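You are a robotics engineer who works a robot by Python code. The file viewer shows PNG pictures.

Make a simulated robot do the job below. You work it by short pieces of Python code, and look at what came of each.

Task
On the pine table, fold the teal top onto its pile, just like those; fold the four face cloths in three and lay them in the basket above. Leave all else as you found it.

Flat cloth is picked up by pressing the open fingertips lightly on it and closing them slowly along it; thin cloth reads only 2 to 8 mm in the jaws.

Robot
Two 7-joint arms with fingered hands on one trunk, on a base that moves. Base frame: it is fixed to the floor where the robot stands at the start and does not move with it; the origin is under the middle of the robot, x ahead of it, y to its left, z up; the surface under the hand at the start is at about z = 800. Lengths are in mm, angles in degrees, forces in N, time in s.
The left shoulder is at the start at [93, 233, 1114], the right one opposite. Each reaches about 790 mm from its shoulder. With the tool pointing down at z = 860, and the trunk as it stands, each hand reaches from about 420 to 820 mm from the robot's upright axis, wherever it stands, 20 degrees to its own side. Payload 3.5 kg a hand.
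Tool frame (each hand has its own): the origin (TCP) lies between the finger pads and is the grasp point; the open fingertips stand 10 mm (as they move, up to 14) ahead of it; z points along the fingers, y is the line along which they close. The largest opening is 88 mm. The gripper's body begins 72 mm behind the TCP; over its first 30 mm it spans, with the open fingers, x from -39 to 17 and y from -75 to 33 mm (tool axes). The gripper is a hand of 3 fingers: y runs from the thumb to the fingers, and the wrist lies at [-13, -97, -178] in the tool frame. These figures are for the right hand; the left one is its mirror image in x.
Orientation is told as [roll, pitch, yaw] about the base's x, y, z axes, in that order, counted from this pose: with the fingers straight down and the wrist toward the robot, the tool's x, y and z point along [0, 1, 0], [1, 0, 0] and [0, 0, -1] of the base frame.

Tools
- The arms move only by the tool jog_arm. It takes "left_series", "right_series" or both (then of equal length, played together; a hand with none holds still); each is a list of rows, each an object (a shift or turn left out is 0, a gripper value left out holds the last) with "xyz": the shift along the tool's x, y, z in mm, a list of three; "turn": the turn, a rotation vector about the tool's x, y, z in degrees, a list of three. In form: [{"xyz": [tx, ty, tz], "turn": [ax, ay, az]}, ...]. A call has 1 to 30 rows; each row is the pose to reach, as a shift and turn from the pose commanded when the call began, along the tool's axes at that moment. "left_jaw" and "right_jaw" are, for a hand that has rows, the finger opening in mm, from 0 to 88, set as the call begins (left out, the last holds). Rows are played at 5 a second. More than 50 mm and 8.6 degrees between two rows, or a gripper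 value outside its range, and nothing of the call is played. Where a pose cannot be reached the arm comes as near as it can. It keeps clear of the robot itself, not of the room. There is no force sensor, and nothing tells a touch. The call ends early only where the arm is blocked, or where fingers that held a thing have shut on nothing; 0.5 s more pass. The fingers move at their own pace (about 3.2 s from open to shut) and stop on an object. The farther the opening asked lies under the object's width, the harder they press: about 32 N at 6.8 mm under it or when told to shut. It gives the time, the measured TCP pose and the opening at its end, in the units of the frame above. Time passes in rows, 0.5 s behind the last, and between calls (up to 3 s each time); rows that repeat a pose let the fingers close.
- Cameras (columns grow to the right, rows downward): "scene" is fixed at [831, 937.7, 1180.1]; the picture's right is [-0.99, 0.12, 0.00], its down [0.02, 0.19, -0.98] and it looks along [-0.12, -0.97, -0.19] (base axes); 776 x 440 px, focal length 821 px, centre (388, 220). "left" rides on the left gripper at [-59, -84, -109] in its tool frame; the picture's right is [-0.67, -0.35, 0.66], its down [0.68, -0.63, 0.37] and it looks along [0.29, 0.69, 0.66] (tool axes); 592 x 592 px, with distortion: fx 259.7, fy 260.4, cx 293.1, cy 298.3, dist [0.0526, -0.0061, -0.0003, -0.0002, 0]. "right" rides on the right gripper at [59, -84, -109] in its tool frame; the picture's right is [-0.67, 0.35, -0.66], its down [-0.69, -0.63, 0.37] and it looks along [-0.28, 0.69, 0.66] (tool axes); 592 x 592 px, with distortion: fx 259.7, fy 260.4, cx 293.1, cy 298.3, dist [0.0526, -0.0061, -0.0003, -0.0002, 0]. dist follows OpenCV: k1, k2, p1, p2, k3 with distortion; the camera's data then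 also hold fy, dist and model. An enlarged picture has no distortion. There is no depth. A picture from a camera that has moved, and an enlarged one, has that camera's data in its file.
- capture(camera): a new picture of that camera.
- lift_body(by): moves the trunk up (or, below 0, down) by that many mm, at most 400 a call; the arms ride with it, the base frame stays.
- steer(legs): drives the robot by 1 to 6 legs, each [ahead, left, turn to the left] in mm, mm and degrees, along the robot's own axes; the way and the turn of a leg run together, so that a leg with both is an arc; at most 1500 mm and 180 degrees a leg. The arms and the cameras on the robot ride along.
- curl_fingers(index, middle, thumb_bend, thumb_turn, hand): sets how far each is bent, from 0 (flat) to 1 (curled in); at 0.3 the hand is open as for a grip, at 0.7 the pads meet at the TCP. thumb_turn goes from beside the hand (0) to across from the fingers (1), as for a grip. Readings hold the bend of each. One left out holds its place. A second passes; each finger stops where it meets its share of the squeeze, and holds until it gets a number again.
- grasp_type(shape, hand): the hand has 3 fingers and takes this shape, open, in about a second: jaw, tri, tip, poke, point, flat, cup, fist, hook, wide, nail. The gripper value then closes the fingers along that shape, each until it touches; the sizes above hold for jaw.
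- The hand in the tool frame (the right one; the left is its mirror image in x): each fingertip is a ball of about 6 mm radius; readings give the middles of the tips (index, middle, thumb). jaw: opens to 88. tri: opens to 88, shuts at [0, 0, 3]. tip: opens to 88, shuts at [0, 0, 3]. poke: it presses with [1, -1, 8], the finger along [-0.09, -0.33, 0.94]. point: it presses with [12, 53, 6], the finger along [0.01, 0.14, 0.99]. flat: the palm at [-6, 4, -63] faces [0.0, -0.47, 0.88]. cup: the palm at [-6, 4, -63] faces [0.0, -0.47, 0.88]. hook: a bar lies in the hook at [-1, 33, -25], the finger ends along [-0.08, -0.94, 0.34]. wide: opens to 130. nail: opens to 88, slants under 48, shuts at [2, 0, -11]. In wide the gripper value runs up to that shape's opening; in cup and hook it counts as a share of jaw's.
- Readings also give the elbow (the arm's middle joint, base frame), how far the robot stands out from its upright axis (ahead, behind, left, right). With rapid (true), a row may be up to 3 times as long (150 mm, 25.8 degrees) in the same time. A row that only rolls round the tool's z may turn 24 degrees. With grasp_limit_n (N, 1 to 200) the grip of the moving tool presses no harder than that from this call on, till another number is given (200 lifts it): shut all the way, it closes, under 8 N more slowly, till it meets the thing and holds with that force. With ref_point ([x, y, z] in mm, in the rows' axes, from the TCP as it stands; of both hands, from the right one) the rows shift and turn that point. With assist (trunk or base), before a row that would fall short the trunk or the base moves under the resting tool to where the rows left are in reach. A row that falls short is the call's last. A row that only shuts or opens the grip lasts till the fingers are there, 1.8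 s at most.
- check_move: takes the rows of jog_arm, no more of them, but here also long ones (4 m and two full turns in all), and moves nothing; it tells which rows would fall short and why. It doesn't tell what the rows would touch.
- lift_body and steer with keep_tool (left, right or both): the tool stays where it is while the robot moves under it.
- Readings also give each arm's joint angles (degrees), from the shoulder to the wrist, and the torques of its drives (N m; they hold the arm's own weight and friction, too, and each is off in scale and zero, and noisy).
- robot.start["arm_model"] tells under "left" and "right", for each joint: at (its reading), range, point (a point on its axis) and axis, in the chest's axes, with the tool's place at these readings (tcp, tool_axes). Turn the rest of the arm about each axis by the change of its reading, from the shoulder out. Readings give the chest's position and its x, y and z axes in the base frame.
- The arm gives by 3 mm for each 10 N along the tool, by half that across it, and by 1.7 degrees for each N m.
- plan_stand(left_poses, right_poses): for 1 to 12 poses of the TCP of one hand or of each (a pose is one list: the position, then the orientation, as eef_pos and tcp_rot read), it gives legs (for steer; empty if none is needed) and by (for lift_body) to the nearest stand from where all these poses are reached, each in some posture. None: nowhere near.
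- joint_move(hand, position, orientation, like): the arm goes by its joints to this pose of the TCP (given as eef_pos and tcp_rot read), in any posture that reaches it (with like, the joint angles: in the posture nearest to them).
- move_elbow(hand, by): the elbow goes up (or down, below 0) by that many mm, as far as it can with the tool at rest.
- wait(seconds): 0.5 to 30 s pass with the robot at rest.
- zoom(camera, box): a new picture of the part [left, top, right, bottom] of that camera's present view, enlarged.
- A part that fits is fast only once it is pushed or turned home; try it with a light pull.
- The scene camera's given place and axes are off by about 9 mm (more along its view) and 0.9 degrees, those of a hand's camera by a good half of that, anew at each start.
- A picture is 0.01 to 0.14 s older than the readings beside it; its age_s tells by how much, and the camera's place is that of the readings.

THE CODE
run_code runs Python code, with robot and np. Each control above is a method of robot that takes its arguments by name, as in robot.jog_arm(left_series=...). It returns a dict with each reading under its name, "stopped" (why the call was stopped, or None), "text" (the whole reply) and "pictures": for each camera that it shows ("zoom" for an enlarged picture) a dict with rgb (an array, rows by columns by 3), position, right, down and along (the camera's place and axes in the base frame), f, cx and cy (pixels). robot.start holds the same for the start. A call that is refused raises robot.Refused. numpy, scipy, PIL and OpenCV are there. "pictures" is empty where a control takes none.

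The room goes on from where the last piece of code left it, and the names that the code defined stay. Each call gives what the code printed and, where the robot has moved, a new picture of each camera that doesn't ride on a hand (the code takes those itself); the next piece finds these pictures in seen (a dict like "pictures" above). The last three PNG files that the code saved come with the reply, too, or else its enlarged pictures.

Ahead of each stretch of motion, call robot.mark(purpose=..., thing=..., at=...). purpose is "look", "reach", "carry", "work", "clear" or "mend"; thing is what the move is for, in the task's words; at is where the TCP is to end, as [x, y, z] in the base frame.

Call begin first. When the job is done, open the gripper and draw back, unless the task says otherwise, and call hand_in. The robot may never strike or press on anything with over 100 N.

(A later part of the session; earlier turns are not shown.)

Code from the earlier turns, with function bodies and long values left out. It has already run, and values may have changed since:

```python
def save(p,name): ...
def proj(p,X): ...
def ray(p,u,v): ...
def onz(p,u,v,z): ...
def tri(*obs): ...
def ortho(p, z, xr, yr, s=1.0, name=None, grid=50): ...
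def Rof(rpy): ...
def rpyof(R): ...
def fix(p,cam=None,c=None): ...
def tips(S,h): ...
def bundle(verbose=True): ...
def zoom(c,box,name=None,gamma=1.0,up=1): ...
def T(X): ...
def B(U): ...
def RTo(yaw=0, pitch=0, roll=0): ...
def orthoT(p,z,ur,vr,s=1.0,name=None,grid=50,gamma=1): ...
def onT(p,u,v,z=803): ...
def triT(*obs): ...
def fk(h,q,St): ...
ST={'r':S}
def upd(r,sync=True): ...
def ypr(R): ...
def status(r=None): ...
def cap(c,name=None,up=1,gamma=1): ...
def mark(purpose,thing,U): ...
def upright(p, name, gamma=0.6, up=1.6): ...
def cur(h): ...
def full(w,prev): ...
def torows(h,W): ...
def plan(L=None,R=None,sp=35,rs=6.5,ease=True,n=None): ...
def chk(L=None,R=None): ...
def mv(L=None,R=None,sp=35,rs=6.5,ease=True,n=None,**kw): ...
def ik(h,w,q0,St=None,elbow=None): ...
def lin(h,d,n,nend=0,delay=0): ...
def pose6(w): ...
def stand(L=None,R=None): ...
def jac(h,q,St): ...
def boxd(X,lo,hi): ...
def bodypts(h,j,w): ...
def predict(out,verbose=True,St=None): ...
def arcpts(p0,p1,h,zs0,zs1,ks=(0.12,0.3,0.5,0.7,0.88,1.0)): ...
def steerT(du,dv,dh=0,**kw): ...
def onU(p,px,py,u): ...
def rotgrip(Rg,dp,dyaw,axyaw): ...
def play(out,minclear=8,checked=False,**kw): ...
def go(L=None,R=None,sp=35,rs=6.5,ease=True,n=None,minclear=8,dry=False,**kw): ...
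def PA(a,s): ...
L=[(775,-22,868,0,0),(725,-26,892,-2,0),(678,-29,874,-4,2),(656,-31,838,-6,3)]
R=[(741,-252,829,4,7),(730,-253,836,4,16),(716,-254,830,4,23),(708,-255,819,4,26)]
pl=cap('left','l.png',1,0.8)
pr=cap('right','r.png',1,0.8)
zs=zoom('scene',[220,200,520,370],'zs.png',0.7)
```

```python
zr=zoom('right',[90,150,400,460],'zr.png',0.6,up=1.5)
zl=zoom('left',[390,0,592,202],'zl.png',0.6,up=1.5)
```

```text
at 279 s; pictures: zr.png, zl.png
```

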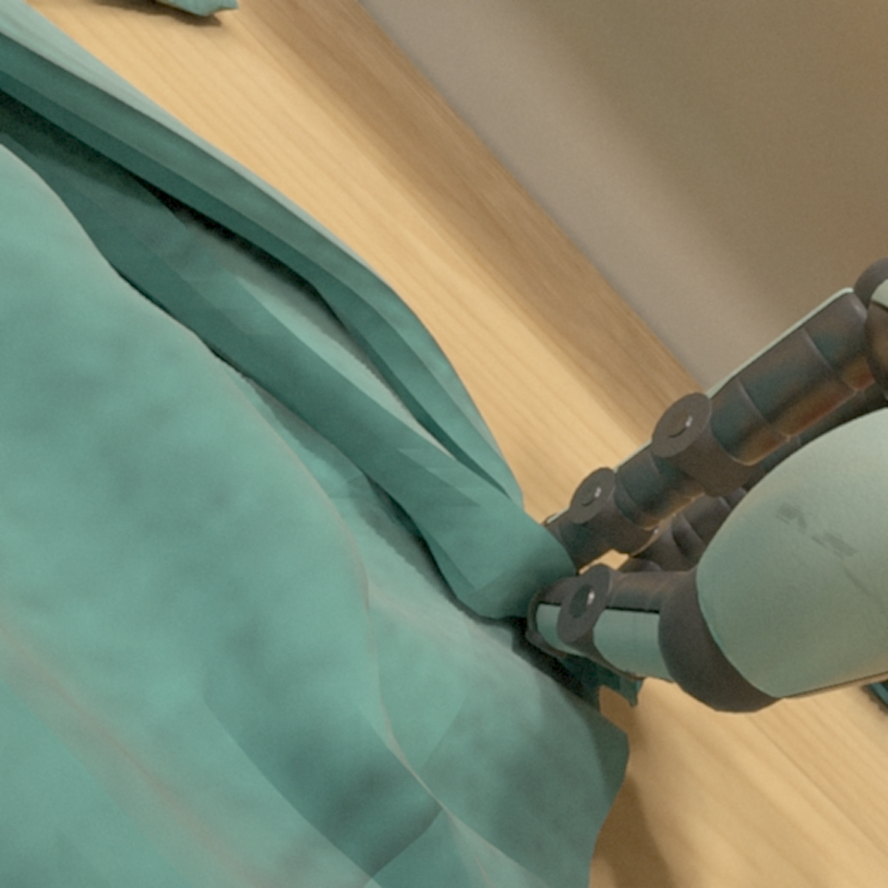

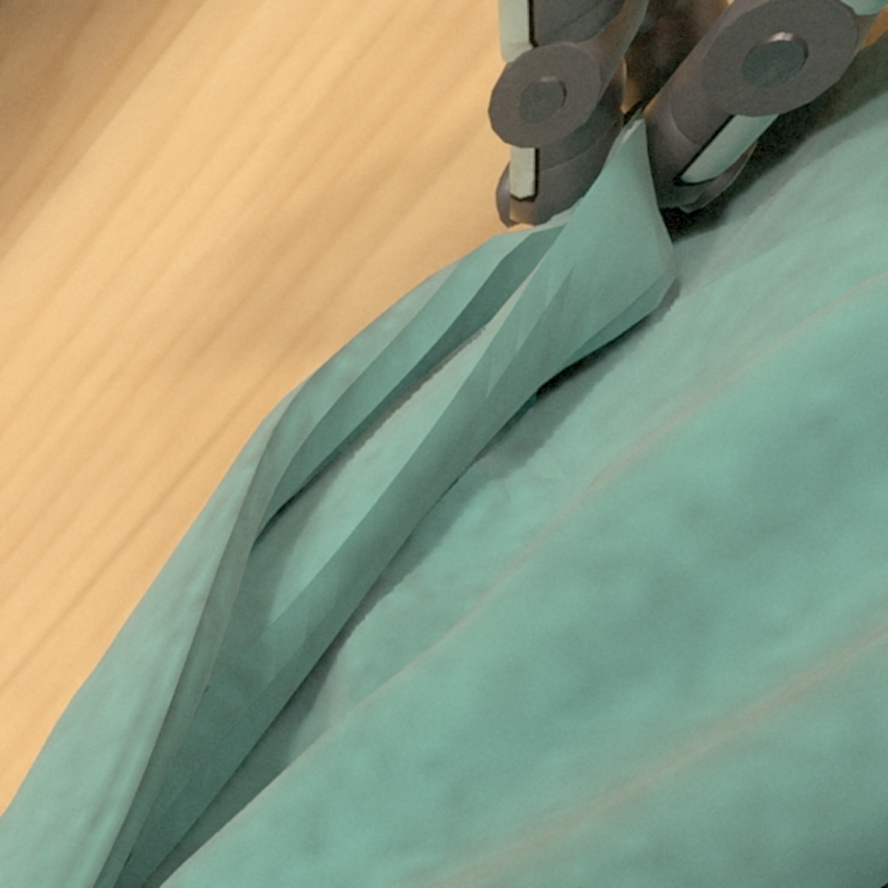

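```python
mark('clear','far side of the teal top',[700,-40,890])
r=play({'left':lin('left',[-14,0,0],4,1),'right':lin('right',[-12,0,2,0,-8],4,1)},lj=40,rj=24,quiet=True)
r=go(L=[(640,-32,868,-6,0),(730,-50,890,-20,0)],R=[(694,-256,842,4,8),(722,-262,868,4,0)],sp=[12,25])
pl=cap('left','l.png',1,0.8);pr=cap('right',None)
zr=zoom('right',[60,200,400,540],'zr.png',0.6,up=1.5)
zs=zoom('scene',[300,230,520,350],'zs.png',0.7)
```

```text
left clear {'table': 93} end elbow [ 554.  266. 1024.] q [106  54 -64 107  94 -93  86] lim 13 err 0
right clear {'wall': 103, 'rail': 37, 'table': 79} end elbow [ 486. -528. 1095.] q [122  75 -93 118  91 -75  95] lim 9 err 0
t 281.9 stopped None base [141.2 -95.2] -0.2 chest [221.5 -96.7 989.6] bow 20.9 travel [-83.0, 372.0] out [650.0, 240.0, 420.0, 500.0]
  left [730.6 -50.3 890.2] [-20.1  -0.2  -0.5] w 39.1 elbow [ 550.3  266.6 1029. ] q [107  55 -64 108  95 -92  87]
  right [ 722.  -260.6  868.2] [ 4.1 -0.   0.2] w 23.5 elbow [ 483.5 -528.7 1095. ] q [122  75 -92 119  91 -77  96]
at 282 s; pictures: scene, l.png, zr.png, zs.png
```

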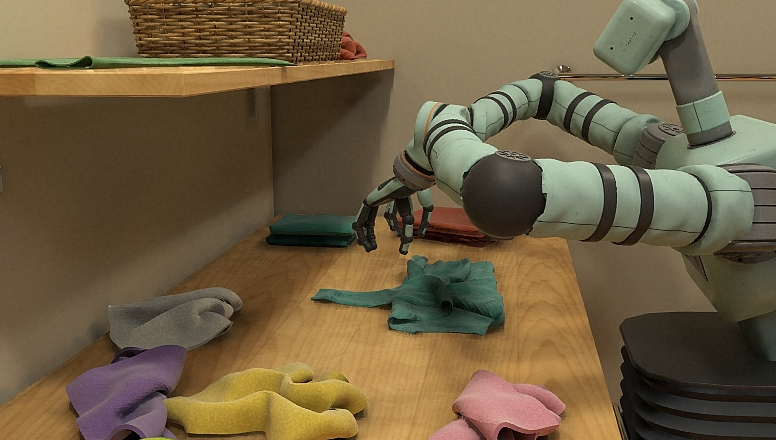

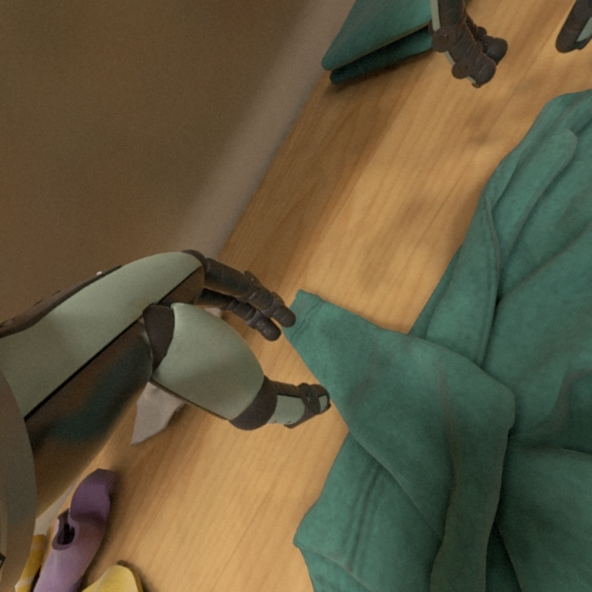

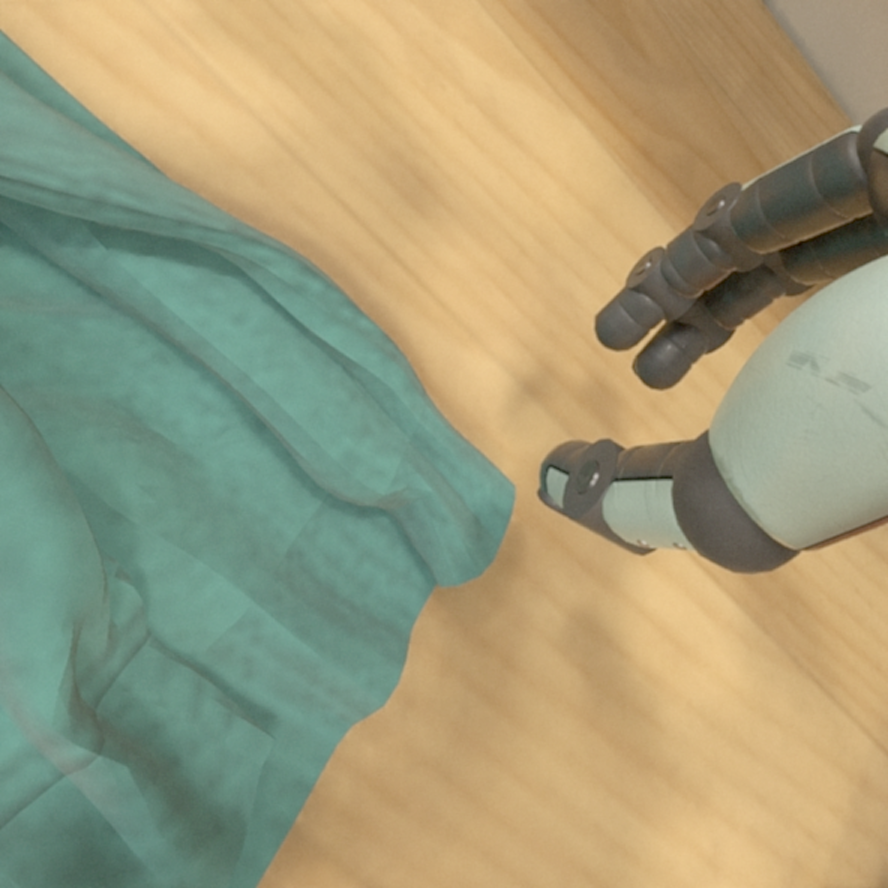

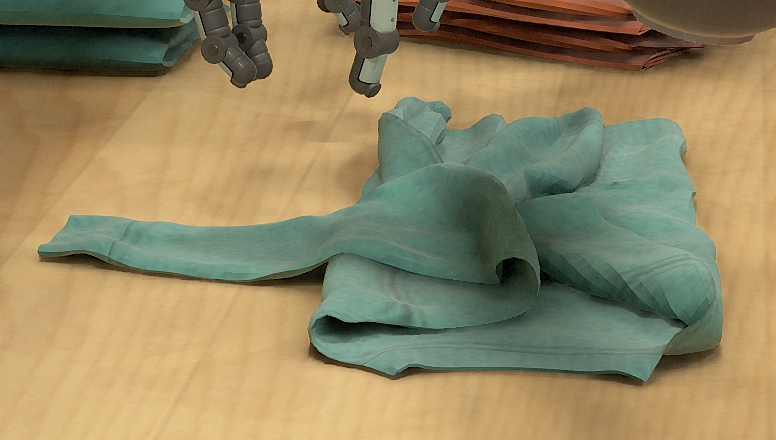

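```python
orthoT(pl,812,(560,880),(-330,110),2.2,'ol.png',gamma=0.7)
orthoT(pr,812,(560,880),(-330,110),2.2,'or.png',gamma=0.7)
zs2=zoom('scene',[390,245,460,295],'zs.png',0.6)
zl=zoom('left',[440,70,592,260],None)
print(T(pl['position']),T(pr['position']))
```

```text
[ 632.   -75.1 1001.2] [ 633.3 -208.   977.5]
at 282 s; pictures: ol.png, or.png, zs.png
```

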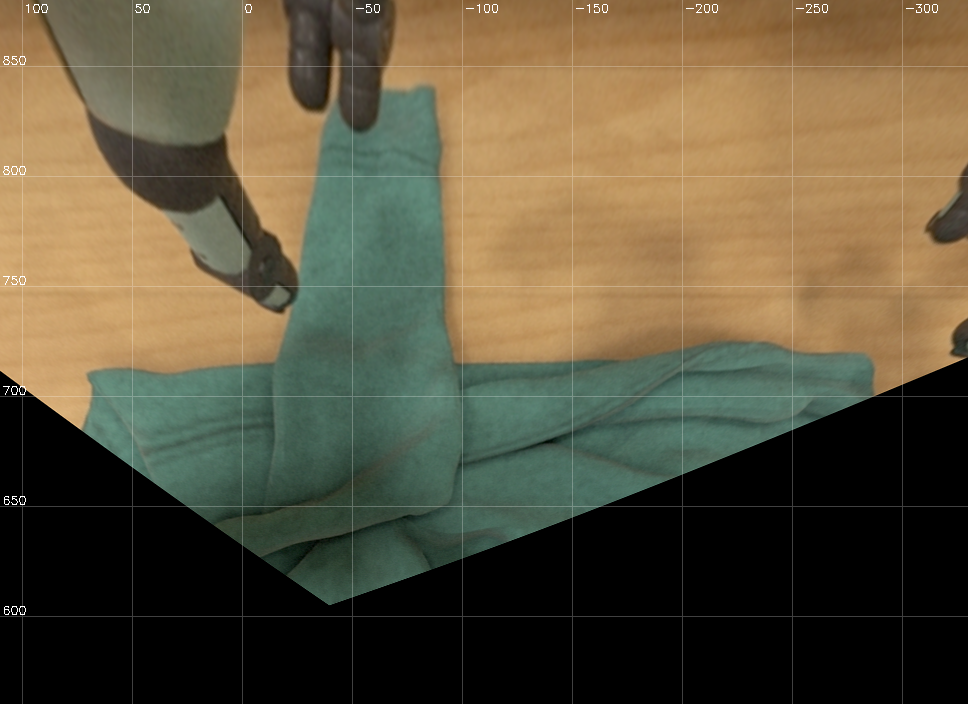

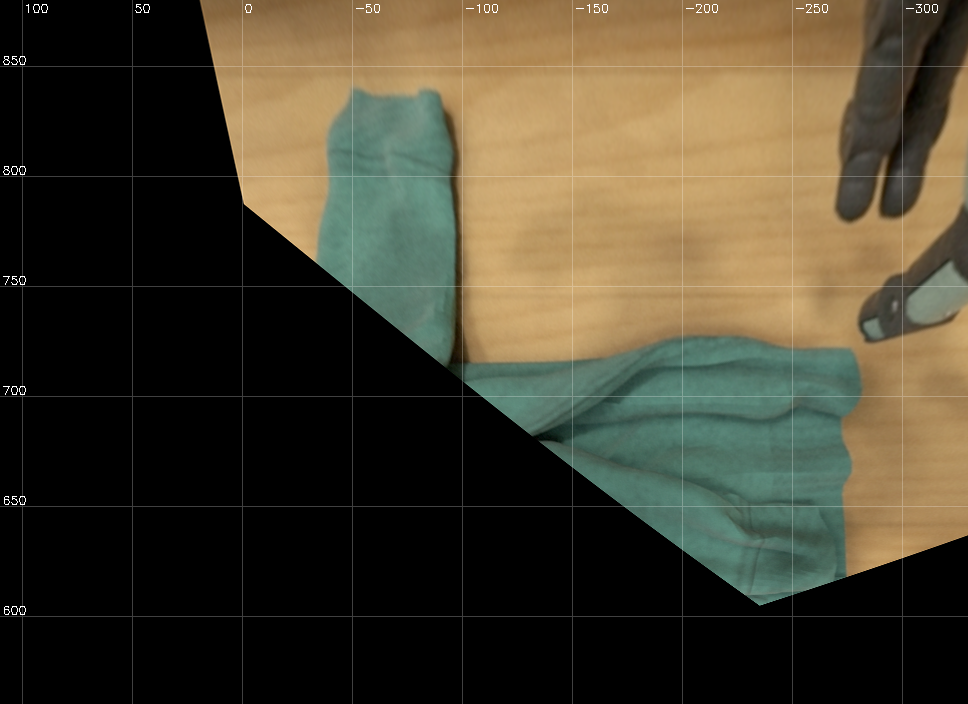

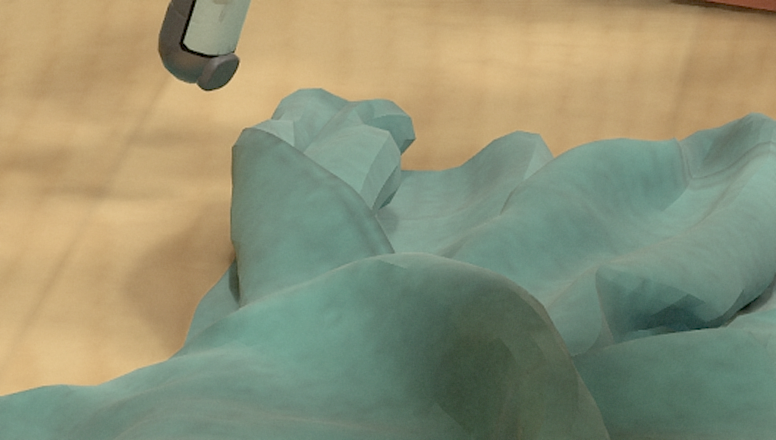

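```python
def ray(p,px,py):
    a=onT(p,px,py,700.);c=T(fix(p)['position']);return c,(a-c)/np.linalg.norm(a-c)
def onV(p,px,py,v):
    c,d=ray(p,px,py);return (c+d*(v-c[1])/d[1]).round(1)
for px,py,v in ((243,132,-195),(305,90,-265),(375,128,-248),(410,115,-272),(525,133,-268),(380,210,-140),(230,265,-170)):
    print(onV(zs2,px,py,v))
print(triT((zs2,375,128),(zr,392,497)) if False else '')
zr=zoom('right',[130,280,300,450],'zr.png',0.55,up=1.5)
zl=zoom('left',[460,70,592,230],'zl.png',0.55,up=1.5)
```

```text
Traceback (most recent call last):
  File "code2", line 25, in onz
    d=ray(p,u,v);o=np.asarray(p['position'])
  File "code105", line 2, in ray
    a=onT(p,px,py,700.);c=T(fix(p)['position']);return c,(a-c)/np.linalg.norm(a-c)
  File "code10", line 14, in onT
    def onT(p,u,v,z=803): return T(onz(fix(p),u,v,z))
                                       ~~~^^^
  File "code7", line 8, in fix
    A=np.stack([raw['right'],raw['down'],raw['along']],1)
RecursionError: maximum recursion depth exceeded
at 282 s; pictures: none, as the robot has not moved
```

```python
import linecache
src=''.join(linecache.getlines('code2'))
exec(src[src.index('def ray'):src.index('def onz')])
def onV(p,px,py,v):
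    a=onT(p,px,py,700.);c=T(fix(p)['position']);d=a-c;return (c+d*(v-c[1])/d[1]).round(1)
for px,py,v in ((243,132,-195),(305,90,-265),(375,128,-248),(410,115,-272),(525,133,-268),(380,210,-140),(230,265,-170)):
    print(onV(zs2,px,py,v))
zr=zoom('right',[130,280,300,450],'zr.png',0.55,up=1.5)
zl=zoom('left',[460,70,592,230],'zl.png',0.55,up=1.5)
```

```text
[ 715.3 -195.   831.8]
[ 711.5 -265.   822.8]
[ 695.5 -248.   819.9]
[ 690.9 -272.   816.7]
[ 667.3 -268.   814.9]
[ 683.1 -140.   832.4]
[ 714.5 -170.   812.3]
at 282 s; pictures: zr.png, zl.png
```

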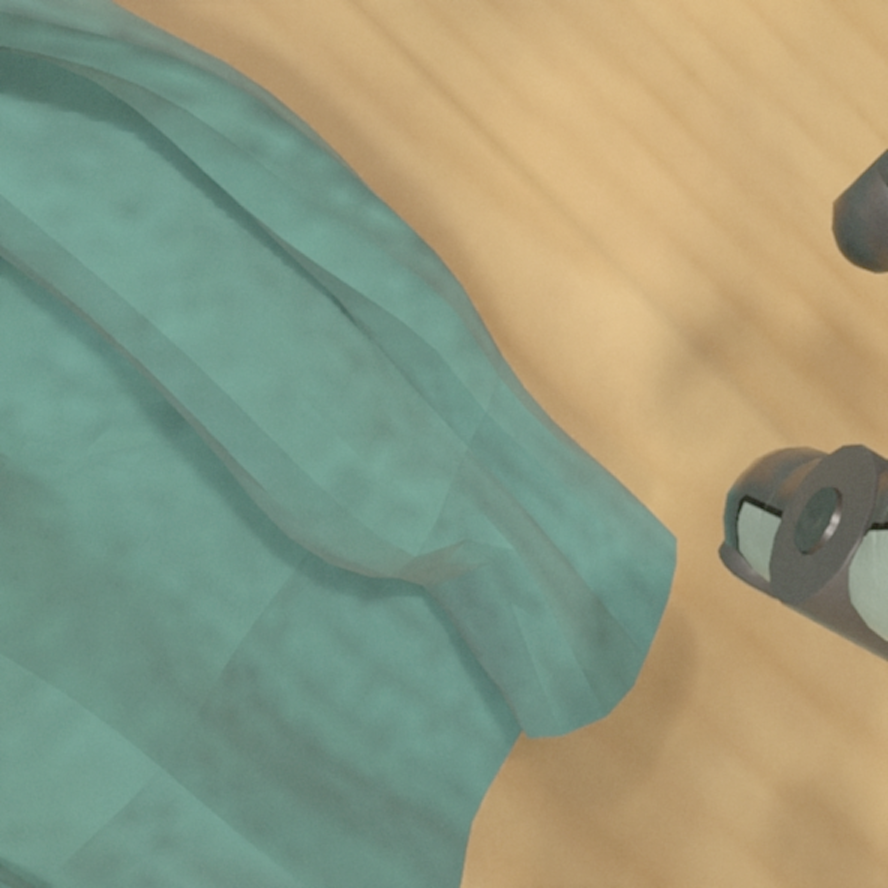

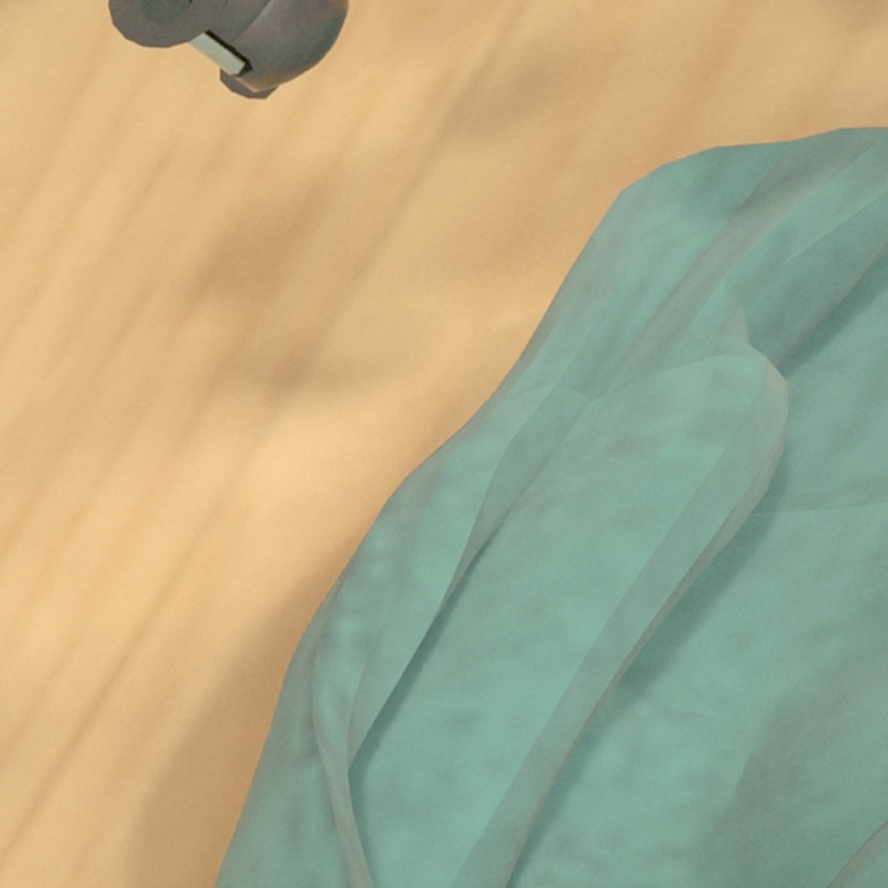

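```python
mark('reach','edge of the far flap and far cuff of the teal top',[717,-230,821])
r=go(L=[(800,-63,860,-8),(816,-65,828,-4),(816,-65,809.5,-4)],R=[(719,-238,852,4),(718,-231,834,4),(718,-231,821,4)],sp=[30,20,10],lj=32,rj=18)
zr=zoom('right',[180,240,400,460],'zr.png',0.55,up=1.3)
pl=cap('left','l.png',1,0.8)
zs2=zoom('scene',[370,230,460,295],'zs.png',0.6)
print([T(t).round() for t in tips(ST['r'],'right')])
```

```text
left clear {'shelf': 105, 'table': 54} end elbow [577. 205. 983.] q [103  40 -71  84  81 -88  92] lim 42 err 0
right clear {'rail': 51, 'table': 65} end elbow [ 514. -506. 1074.] q [117  68 -94 119  82 -76 104] lim 25 err 0
t 284.3 stopped None base [141.2 -95.2] -0.2 chest [220.9 -96.9 989.4] bow 20.9 travel [-83.0, 372.0] out [730.0, 240.0, 360.0, 480.0]
  left [816.4 -66.  811.6] [-4.1  0.  -0.7] w 32.2 elbow [574.1 205.7 986. ] q [103  41 -70  85  81 -89  93]
  right [ 718.5 -229.3  820.4] [4.1 0.1 0.2] w 17.7 elbow [ 511.2 -504.6 1079. ] q [118  68 -95 119  82 -76 105]
[array([ 733., -224.,  818.]), array([ 734., -237.,  817.]), array([ 703., -231.,  817.])]
at 284 s; pictures: scene, zr.png, l.png, zs.png
```

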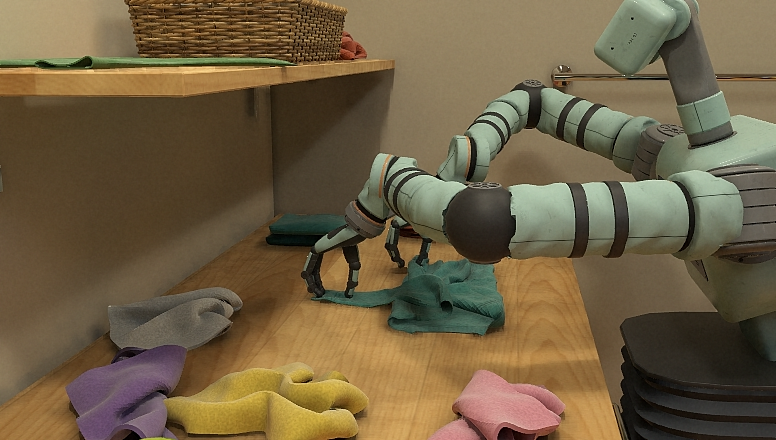

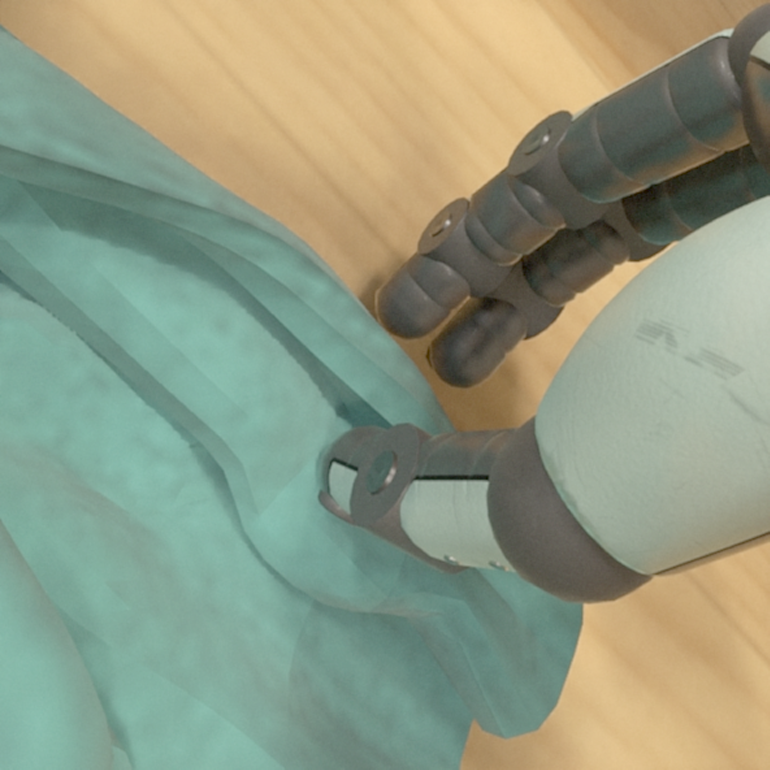

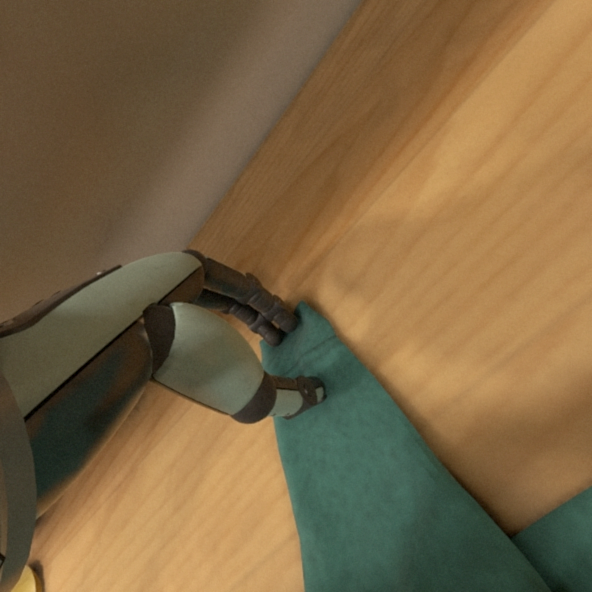

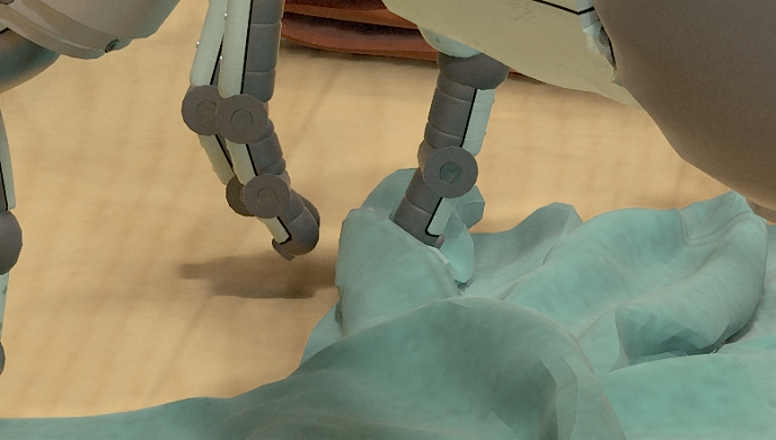

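```python
mark('work','far flap of the teal top',[684,-236,823])
r=play({'left':lin('left',[-15,1,0],6,3),'right':lin('right',[-5,0,0],4,5)},lj=0,rj=0,lim=14,quiet=True)
r=go(R=[(722,-231,836,4),(745,-229,840,4)],sp=12)
zr=zoom('right',[130,240,400,510],'zr.png',0.55,up=1.3)
pl=cap('left','l.png',1,0.8)
zs2=zoom('scene',[370,230,460,295],'zs.png',0.6)
```

```text
right clear {'rail': 74, 'table': 75} end elbow [ 518. -496. 1082.] q [119  66 -94 112  86 -74  98] lim 25 err 0
t 287.9 stopped None base [141.2 -95.2] -0.2 chest [220.8 -96.7 989.4] bow 20.9 travel [-83.0, 372.0] out [700.0, 240.0, 370.0, 470.0]
  left [801.  -64.7 812.3] [-4.1 -0.1 -0.7] w 0.0 elbow [572.8 214.7 987. ] q [103  42 -70  90  82 -90  96]
  right [ 745.2 -227.5  839.9] [ 4.1 -0.   0.2] w 0.0 elbow [ 516.4 -497.  1083. ] q [120  66 -93 112  87 -75  99]
at 288 s; pictures: scene, zr.png, l.png, zs.png
```

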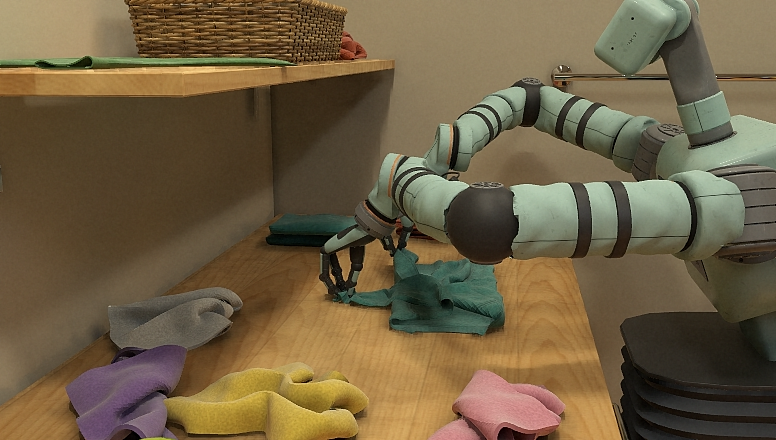

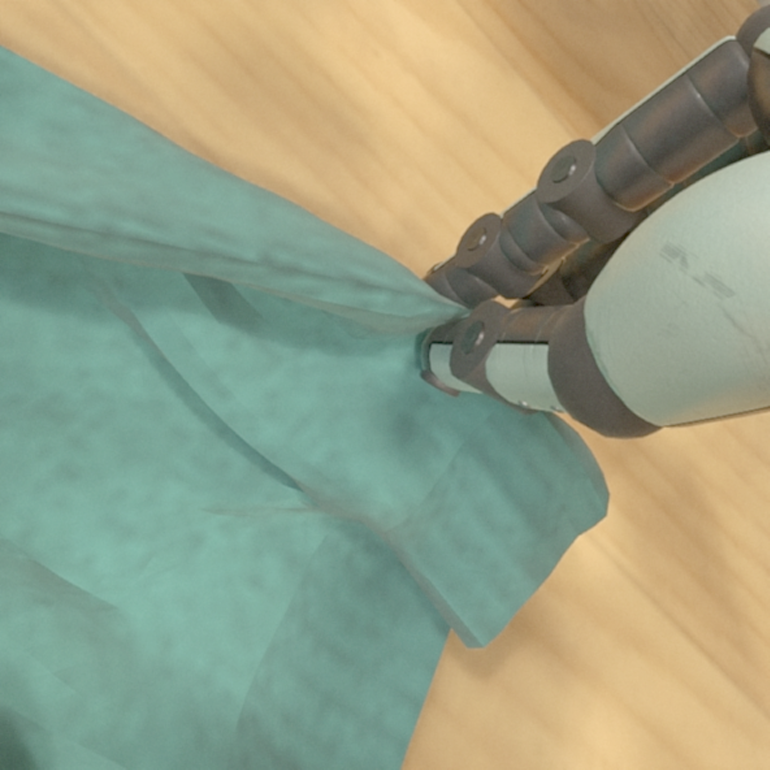

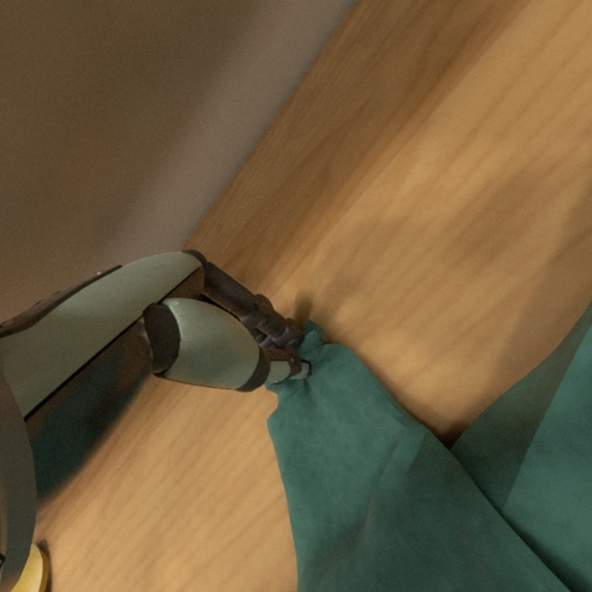

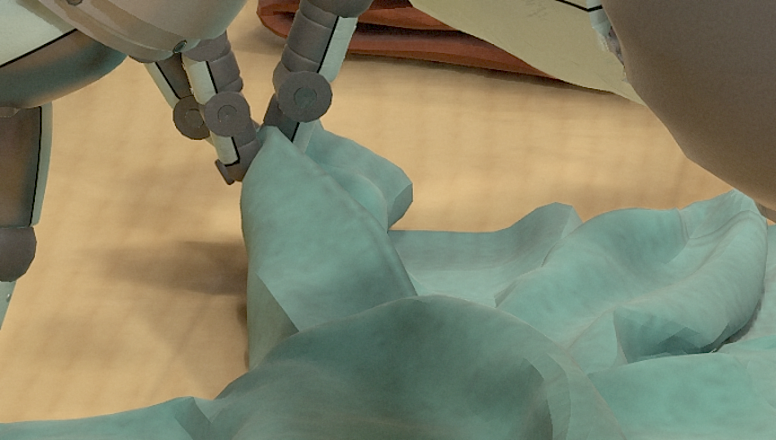

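```python
r=go(R=[(760,-230,835,4),(772,-231,823,4)],sp=10)
zr=zoom('right',[130,240,400,510],'zr.png',0.55,up=1.3)
zs2=zoom('scene',[360,230,460,295],'zs.png',0.6)
```

```text
right clear {'rail': 89, 'table': 67} end elbow [ 528. -488. 1067.] q [116  64 -93 105  84 -71  94] lim 33 err 0
t 289.3 stopped None base [141.2 -95.2] -0.2 chest [220.9 -96.7 989.4] bow 20.9 travel [-83.0, 372.0] out [700.0, 240.0, 370.0, 460.0]
  left [801.  -64.7 812.3] [-4.1 -0.1 -0.7] w 0.0 elbow [572.8 214.7 987. ] q [103  42 -70  90  82 -90  96]
  right [ 772.1 -229.2  822.1] [4.1 0.1 0.2] w 0.0 elbow [ 526.4 -488.1 1068. ] q [116  64 -93 106  84 -72  95]
at 289 s; pictures: scene, zr.png, zs.png
```

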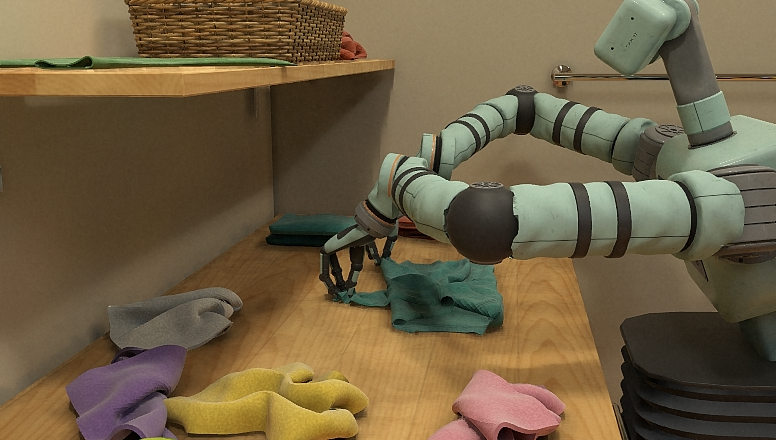

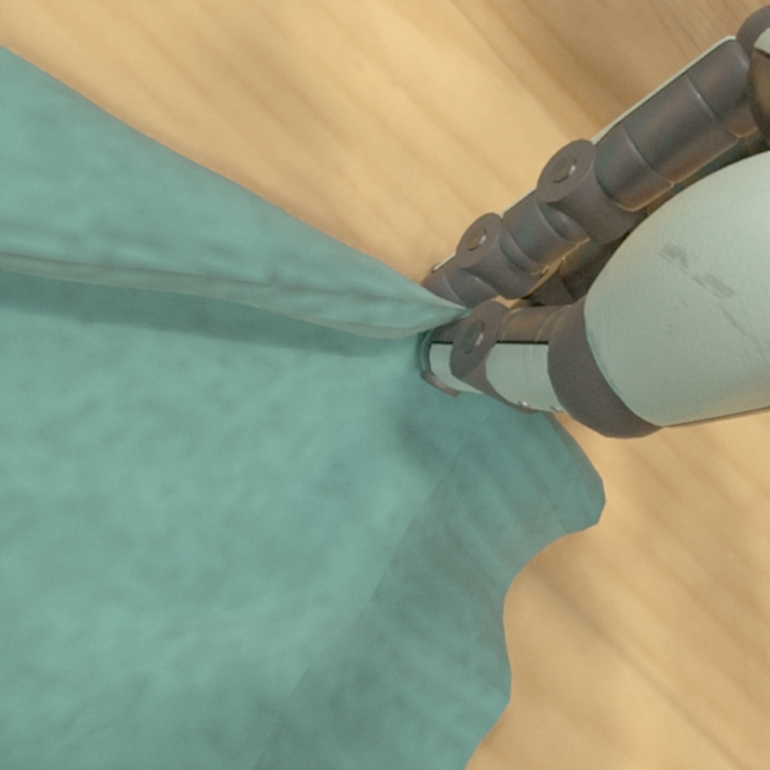

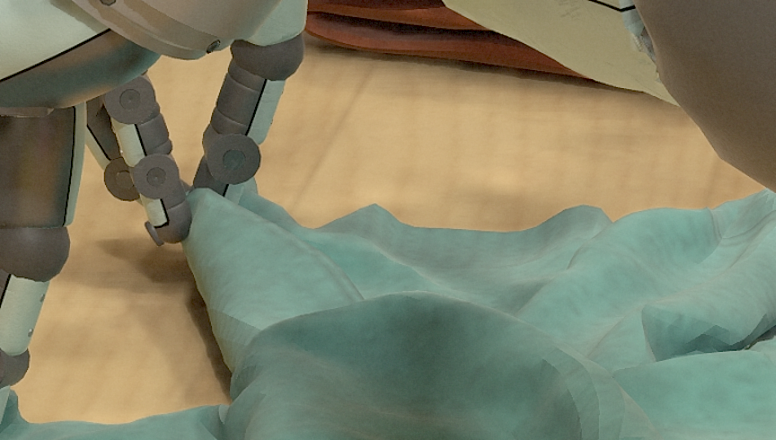

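```python
R=[(760,-231,841,4,4),(732,-232,854,4,12),(704,-234,846,4,18),(686,-236,828,4,20)]
r=go(R=R,sp=13)
zr=zoom('right',[130,200,440,510],'zr.png',0.55,up=1.3)
zs2=zoom('scene',[370,230,510,320],'zs.png',0.6)
pl=cap('left','l.png',1,0.8)
```

```text
right clear {'wall': 116, 'rail': 56, 'table': 76} end elbow [ 499. -528. 1058.] q [112  73 -95 138  55 -89 130] lim 6 err 0
t 291.8 stopped None base [141.2 -95.2] -0.2 chest [221.4 -96.7 987.4] bow 21.0 travel [-83.0, 372.0] out [700.0, 240.0, 370.0, 500.0]
  left [801.  -64.8 812.3] [-4.1 -0.1 -0.7] w 0.0 elbow [572.8 214.7 986. ] q [103  42 -70  90  82 -91  96]
  right [ 686.5 -234.6  828.3] [ 4.2 19.8  0.3] w 0.0 elbow [ 497.8 -527.9 1061. ] q [114  73 -96 138  56 -89 130]
at 292 s; pictures: scene, zr.png, zs.png, l.png
```

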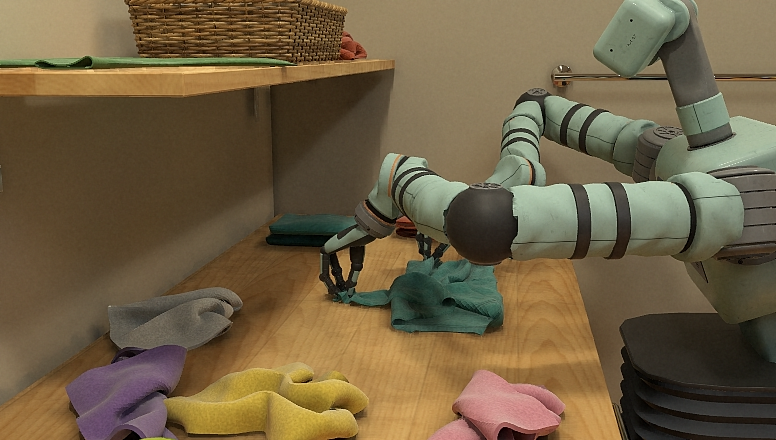

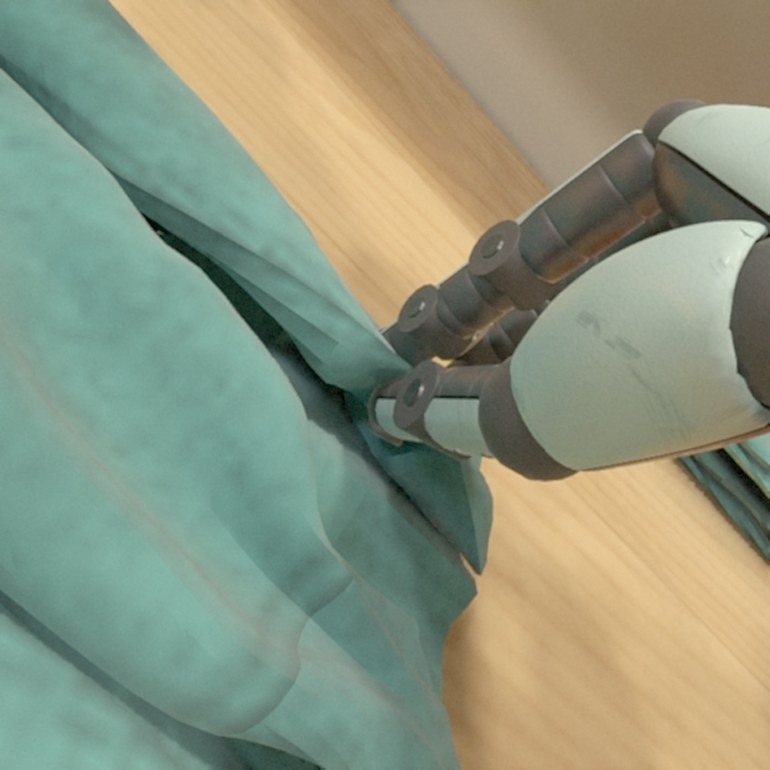

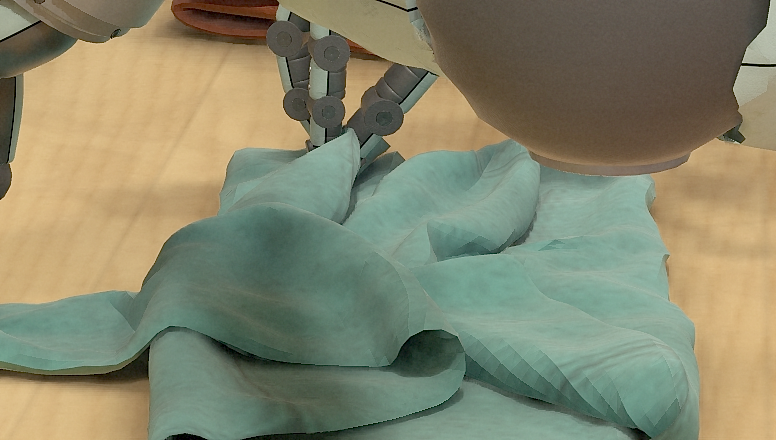

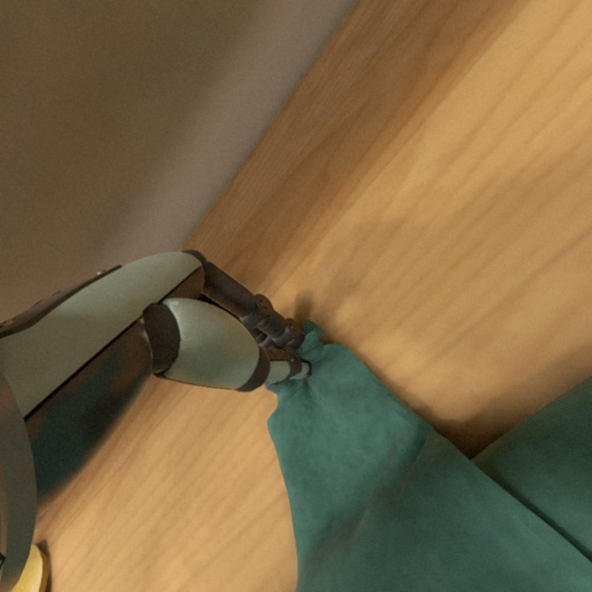

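```python
mark('clear','far flap of the teal top',[790,-335,890])
r=play({'right':lin('right',[-4,0,-2],2,2)},rj=20,quiet=True)
r=go(R=[(688,-244,852,4,14),(740,-290,885,8,5),(790,-335,892,12,0)],sp=[14,30,30],quiet=True)
mark('work','far sleeve of the teal top',[690,-222,828])
L=[(792,-72,850,-10),(765,-135,880,-38),(715,-195,868,-68),(690,-220,836,-80)]
o=go(L=L,sp=20,dry=True)
pr=cap('right','r.png',1,0.8)
orthoT(pr,812,(540,880),(-330,110),2.2,'or.png',gamma=0.7)
```

```text
right clear {'wall': 96, 'rail': 23, 'shelf': 93, 'table': 86} end elbow [ 472. -544. 1087.] q [120  79 -92  99 102 -63  57] lim 5 err 0
left clear {'shelf': 100, 'table': 68} end elbow [581. 138. 951.] q [ 99  26 -57  81 106 -79  16] lim 48 err 0
at 295 s; pictures: scene, r.png, or.png
```

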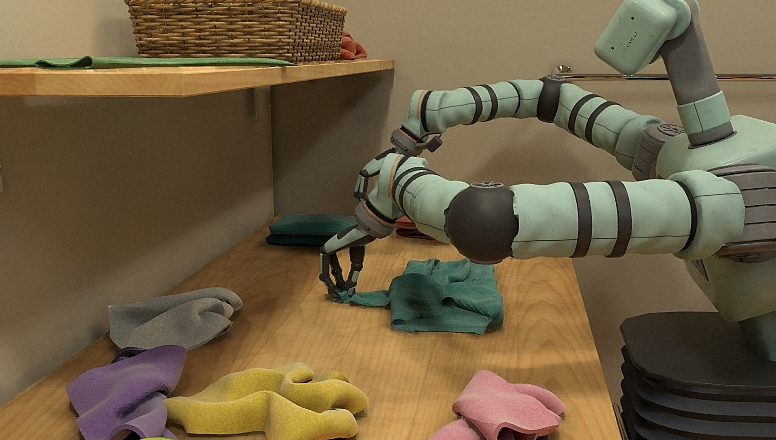

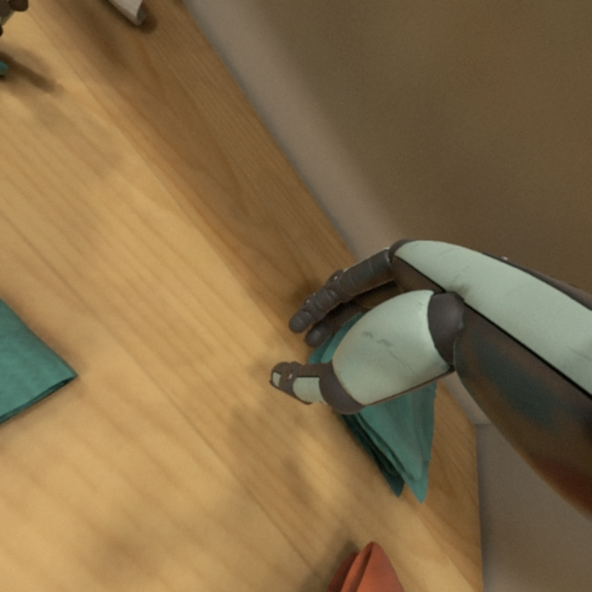

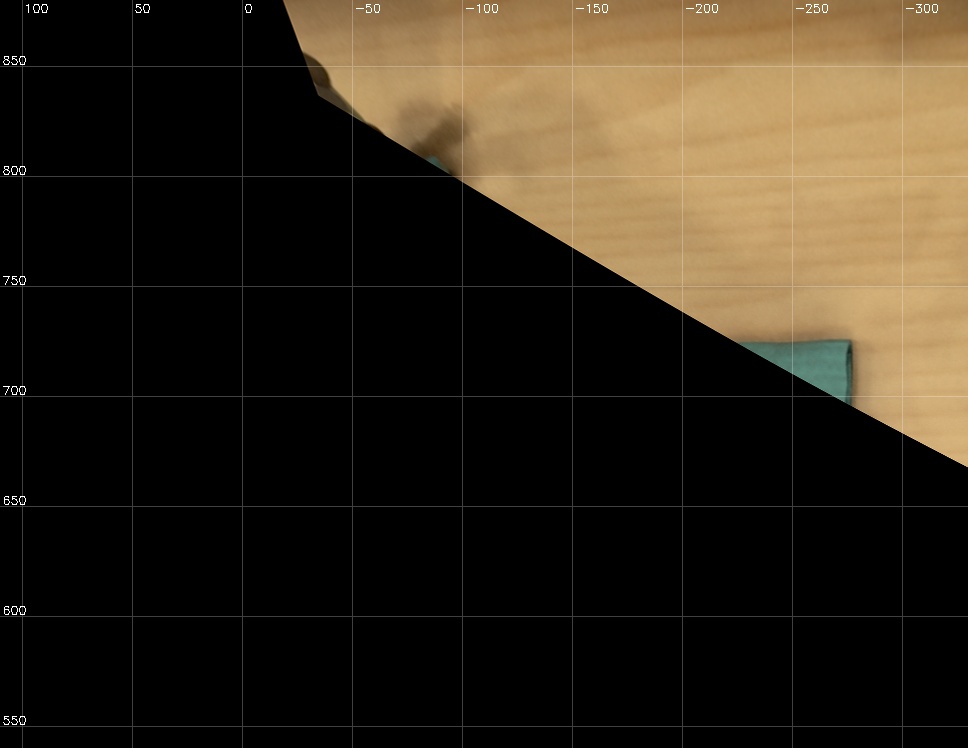

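```python
L=[(794,-72,845,-10),(762,-138,872,-38),(714,-192,864,-66),(690,-218,836,-78)]
r=go(L=L,sp=20)
pl=cap('left','l.png',1,0.8)
zs2=zoom('scene',[370,230,520,345],'zs.png',0.6)
orthoT(pl,815,(520,860),(-330,110),2.2,'ol.png',gamma=0.7)
```

```text
left clear {'shelf': 107, 'table': 69} end elbow [581. 141. 953.] q [100  26 -57  83 104 -78  18] lim 49 err 0
t 298.6 stopped None base [141.2 -95.2] -0.2 chest [221.4 -97.5 989.7] bow 20.9 travel [-83.0, 372.0] out [700.0, 240.0, 310.0, 520.0]
  left [ 690.9 -217.9  835.2] [-77.8  -0.1  -0.5] w 0.0 elbow [579.8 143.  954. ] q [100  27 -57  84 104 -79  20]
  right [ 790.9 -334.5  891.1] [12.2 -0.1  0.2] w 20.9 elbow [ 469.6 -546.  1088. ] q [119  79 -90 100 102 -64  58]
at 299 s; pictures: scene, l.png, zs.png, ol.png
```

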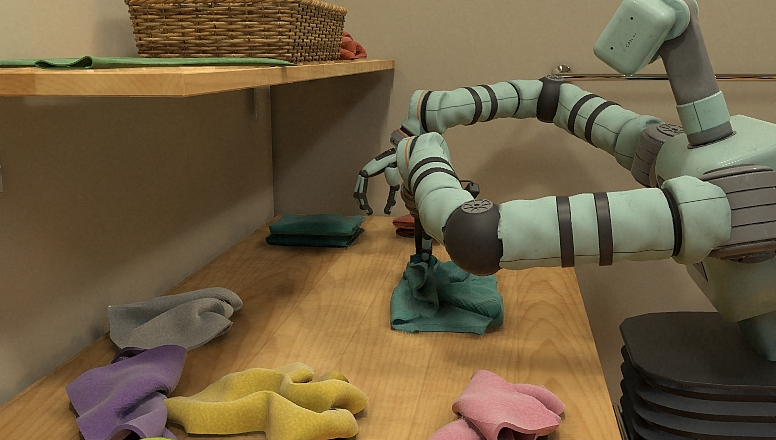

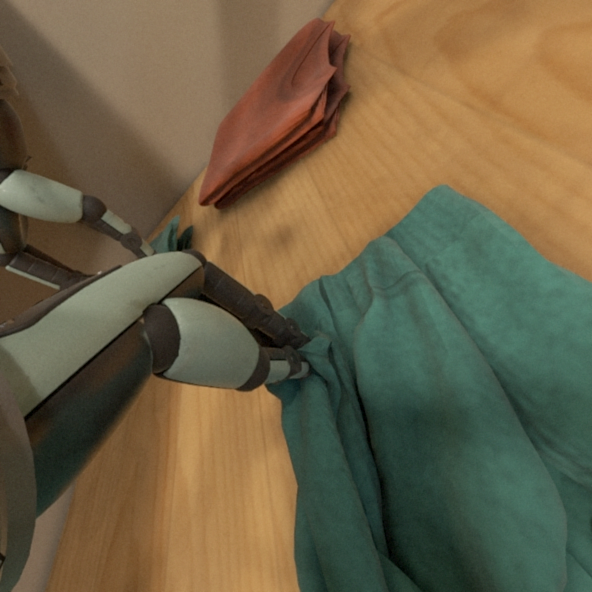

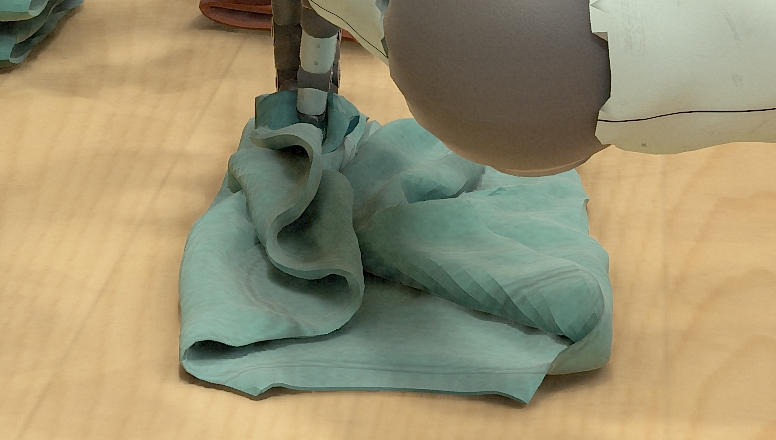

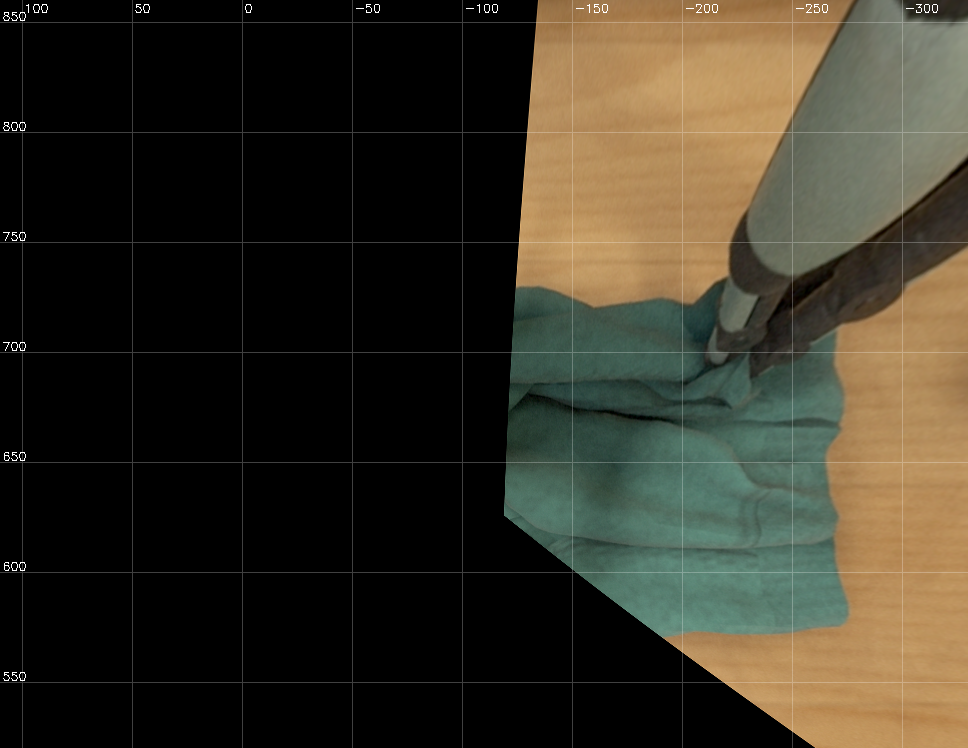

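```python
r=go(L=[(682,-232,838,-82),(680,-244,830,-84)],sp=10)
pl=cap('left','l.png',1,0.8)
zs2=zoom('scene',[370,230,520,345],'zs.png',0.6)
```

```text
left clear {'table': 74} end elbow [580. 115. 948.] q [100  21 -57  78 106 -79  12] lim 44 err 0
t 299.9 stopped None base [141.2 -95.2] -0.2 chest [221.5 -97.7 989.7] bow 20.9 travel [-83.0, 372.0] out [700.0, 240.0, 300.0, 520.0]
  left [ 680.1 -243.9  829. ] [-84.1  -0.2  -0.7] w 0.0 elbow [578.6 116.8 950. ] q [100  22 -57  79 106 -80  13]
  right [ 790.9 -334.5  891.2] [12.2 -0.1  0.2] w 20.9 elbow [ 469.6 -546.  1088. ] q [119  79 -90 100 102 -64  58]
at 300 s; pictures: scene, l.png, zs.png
```

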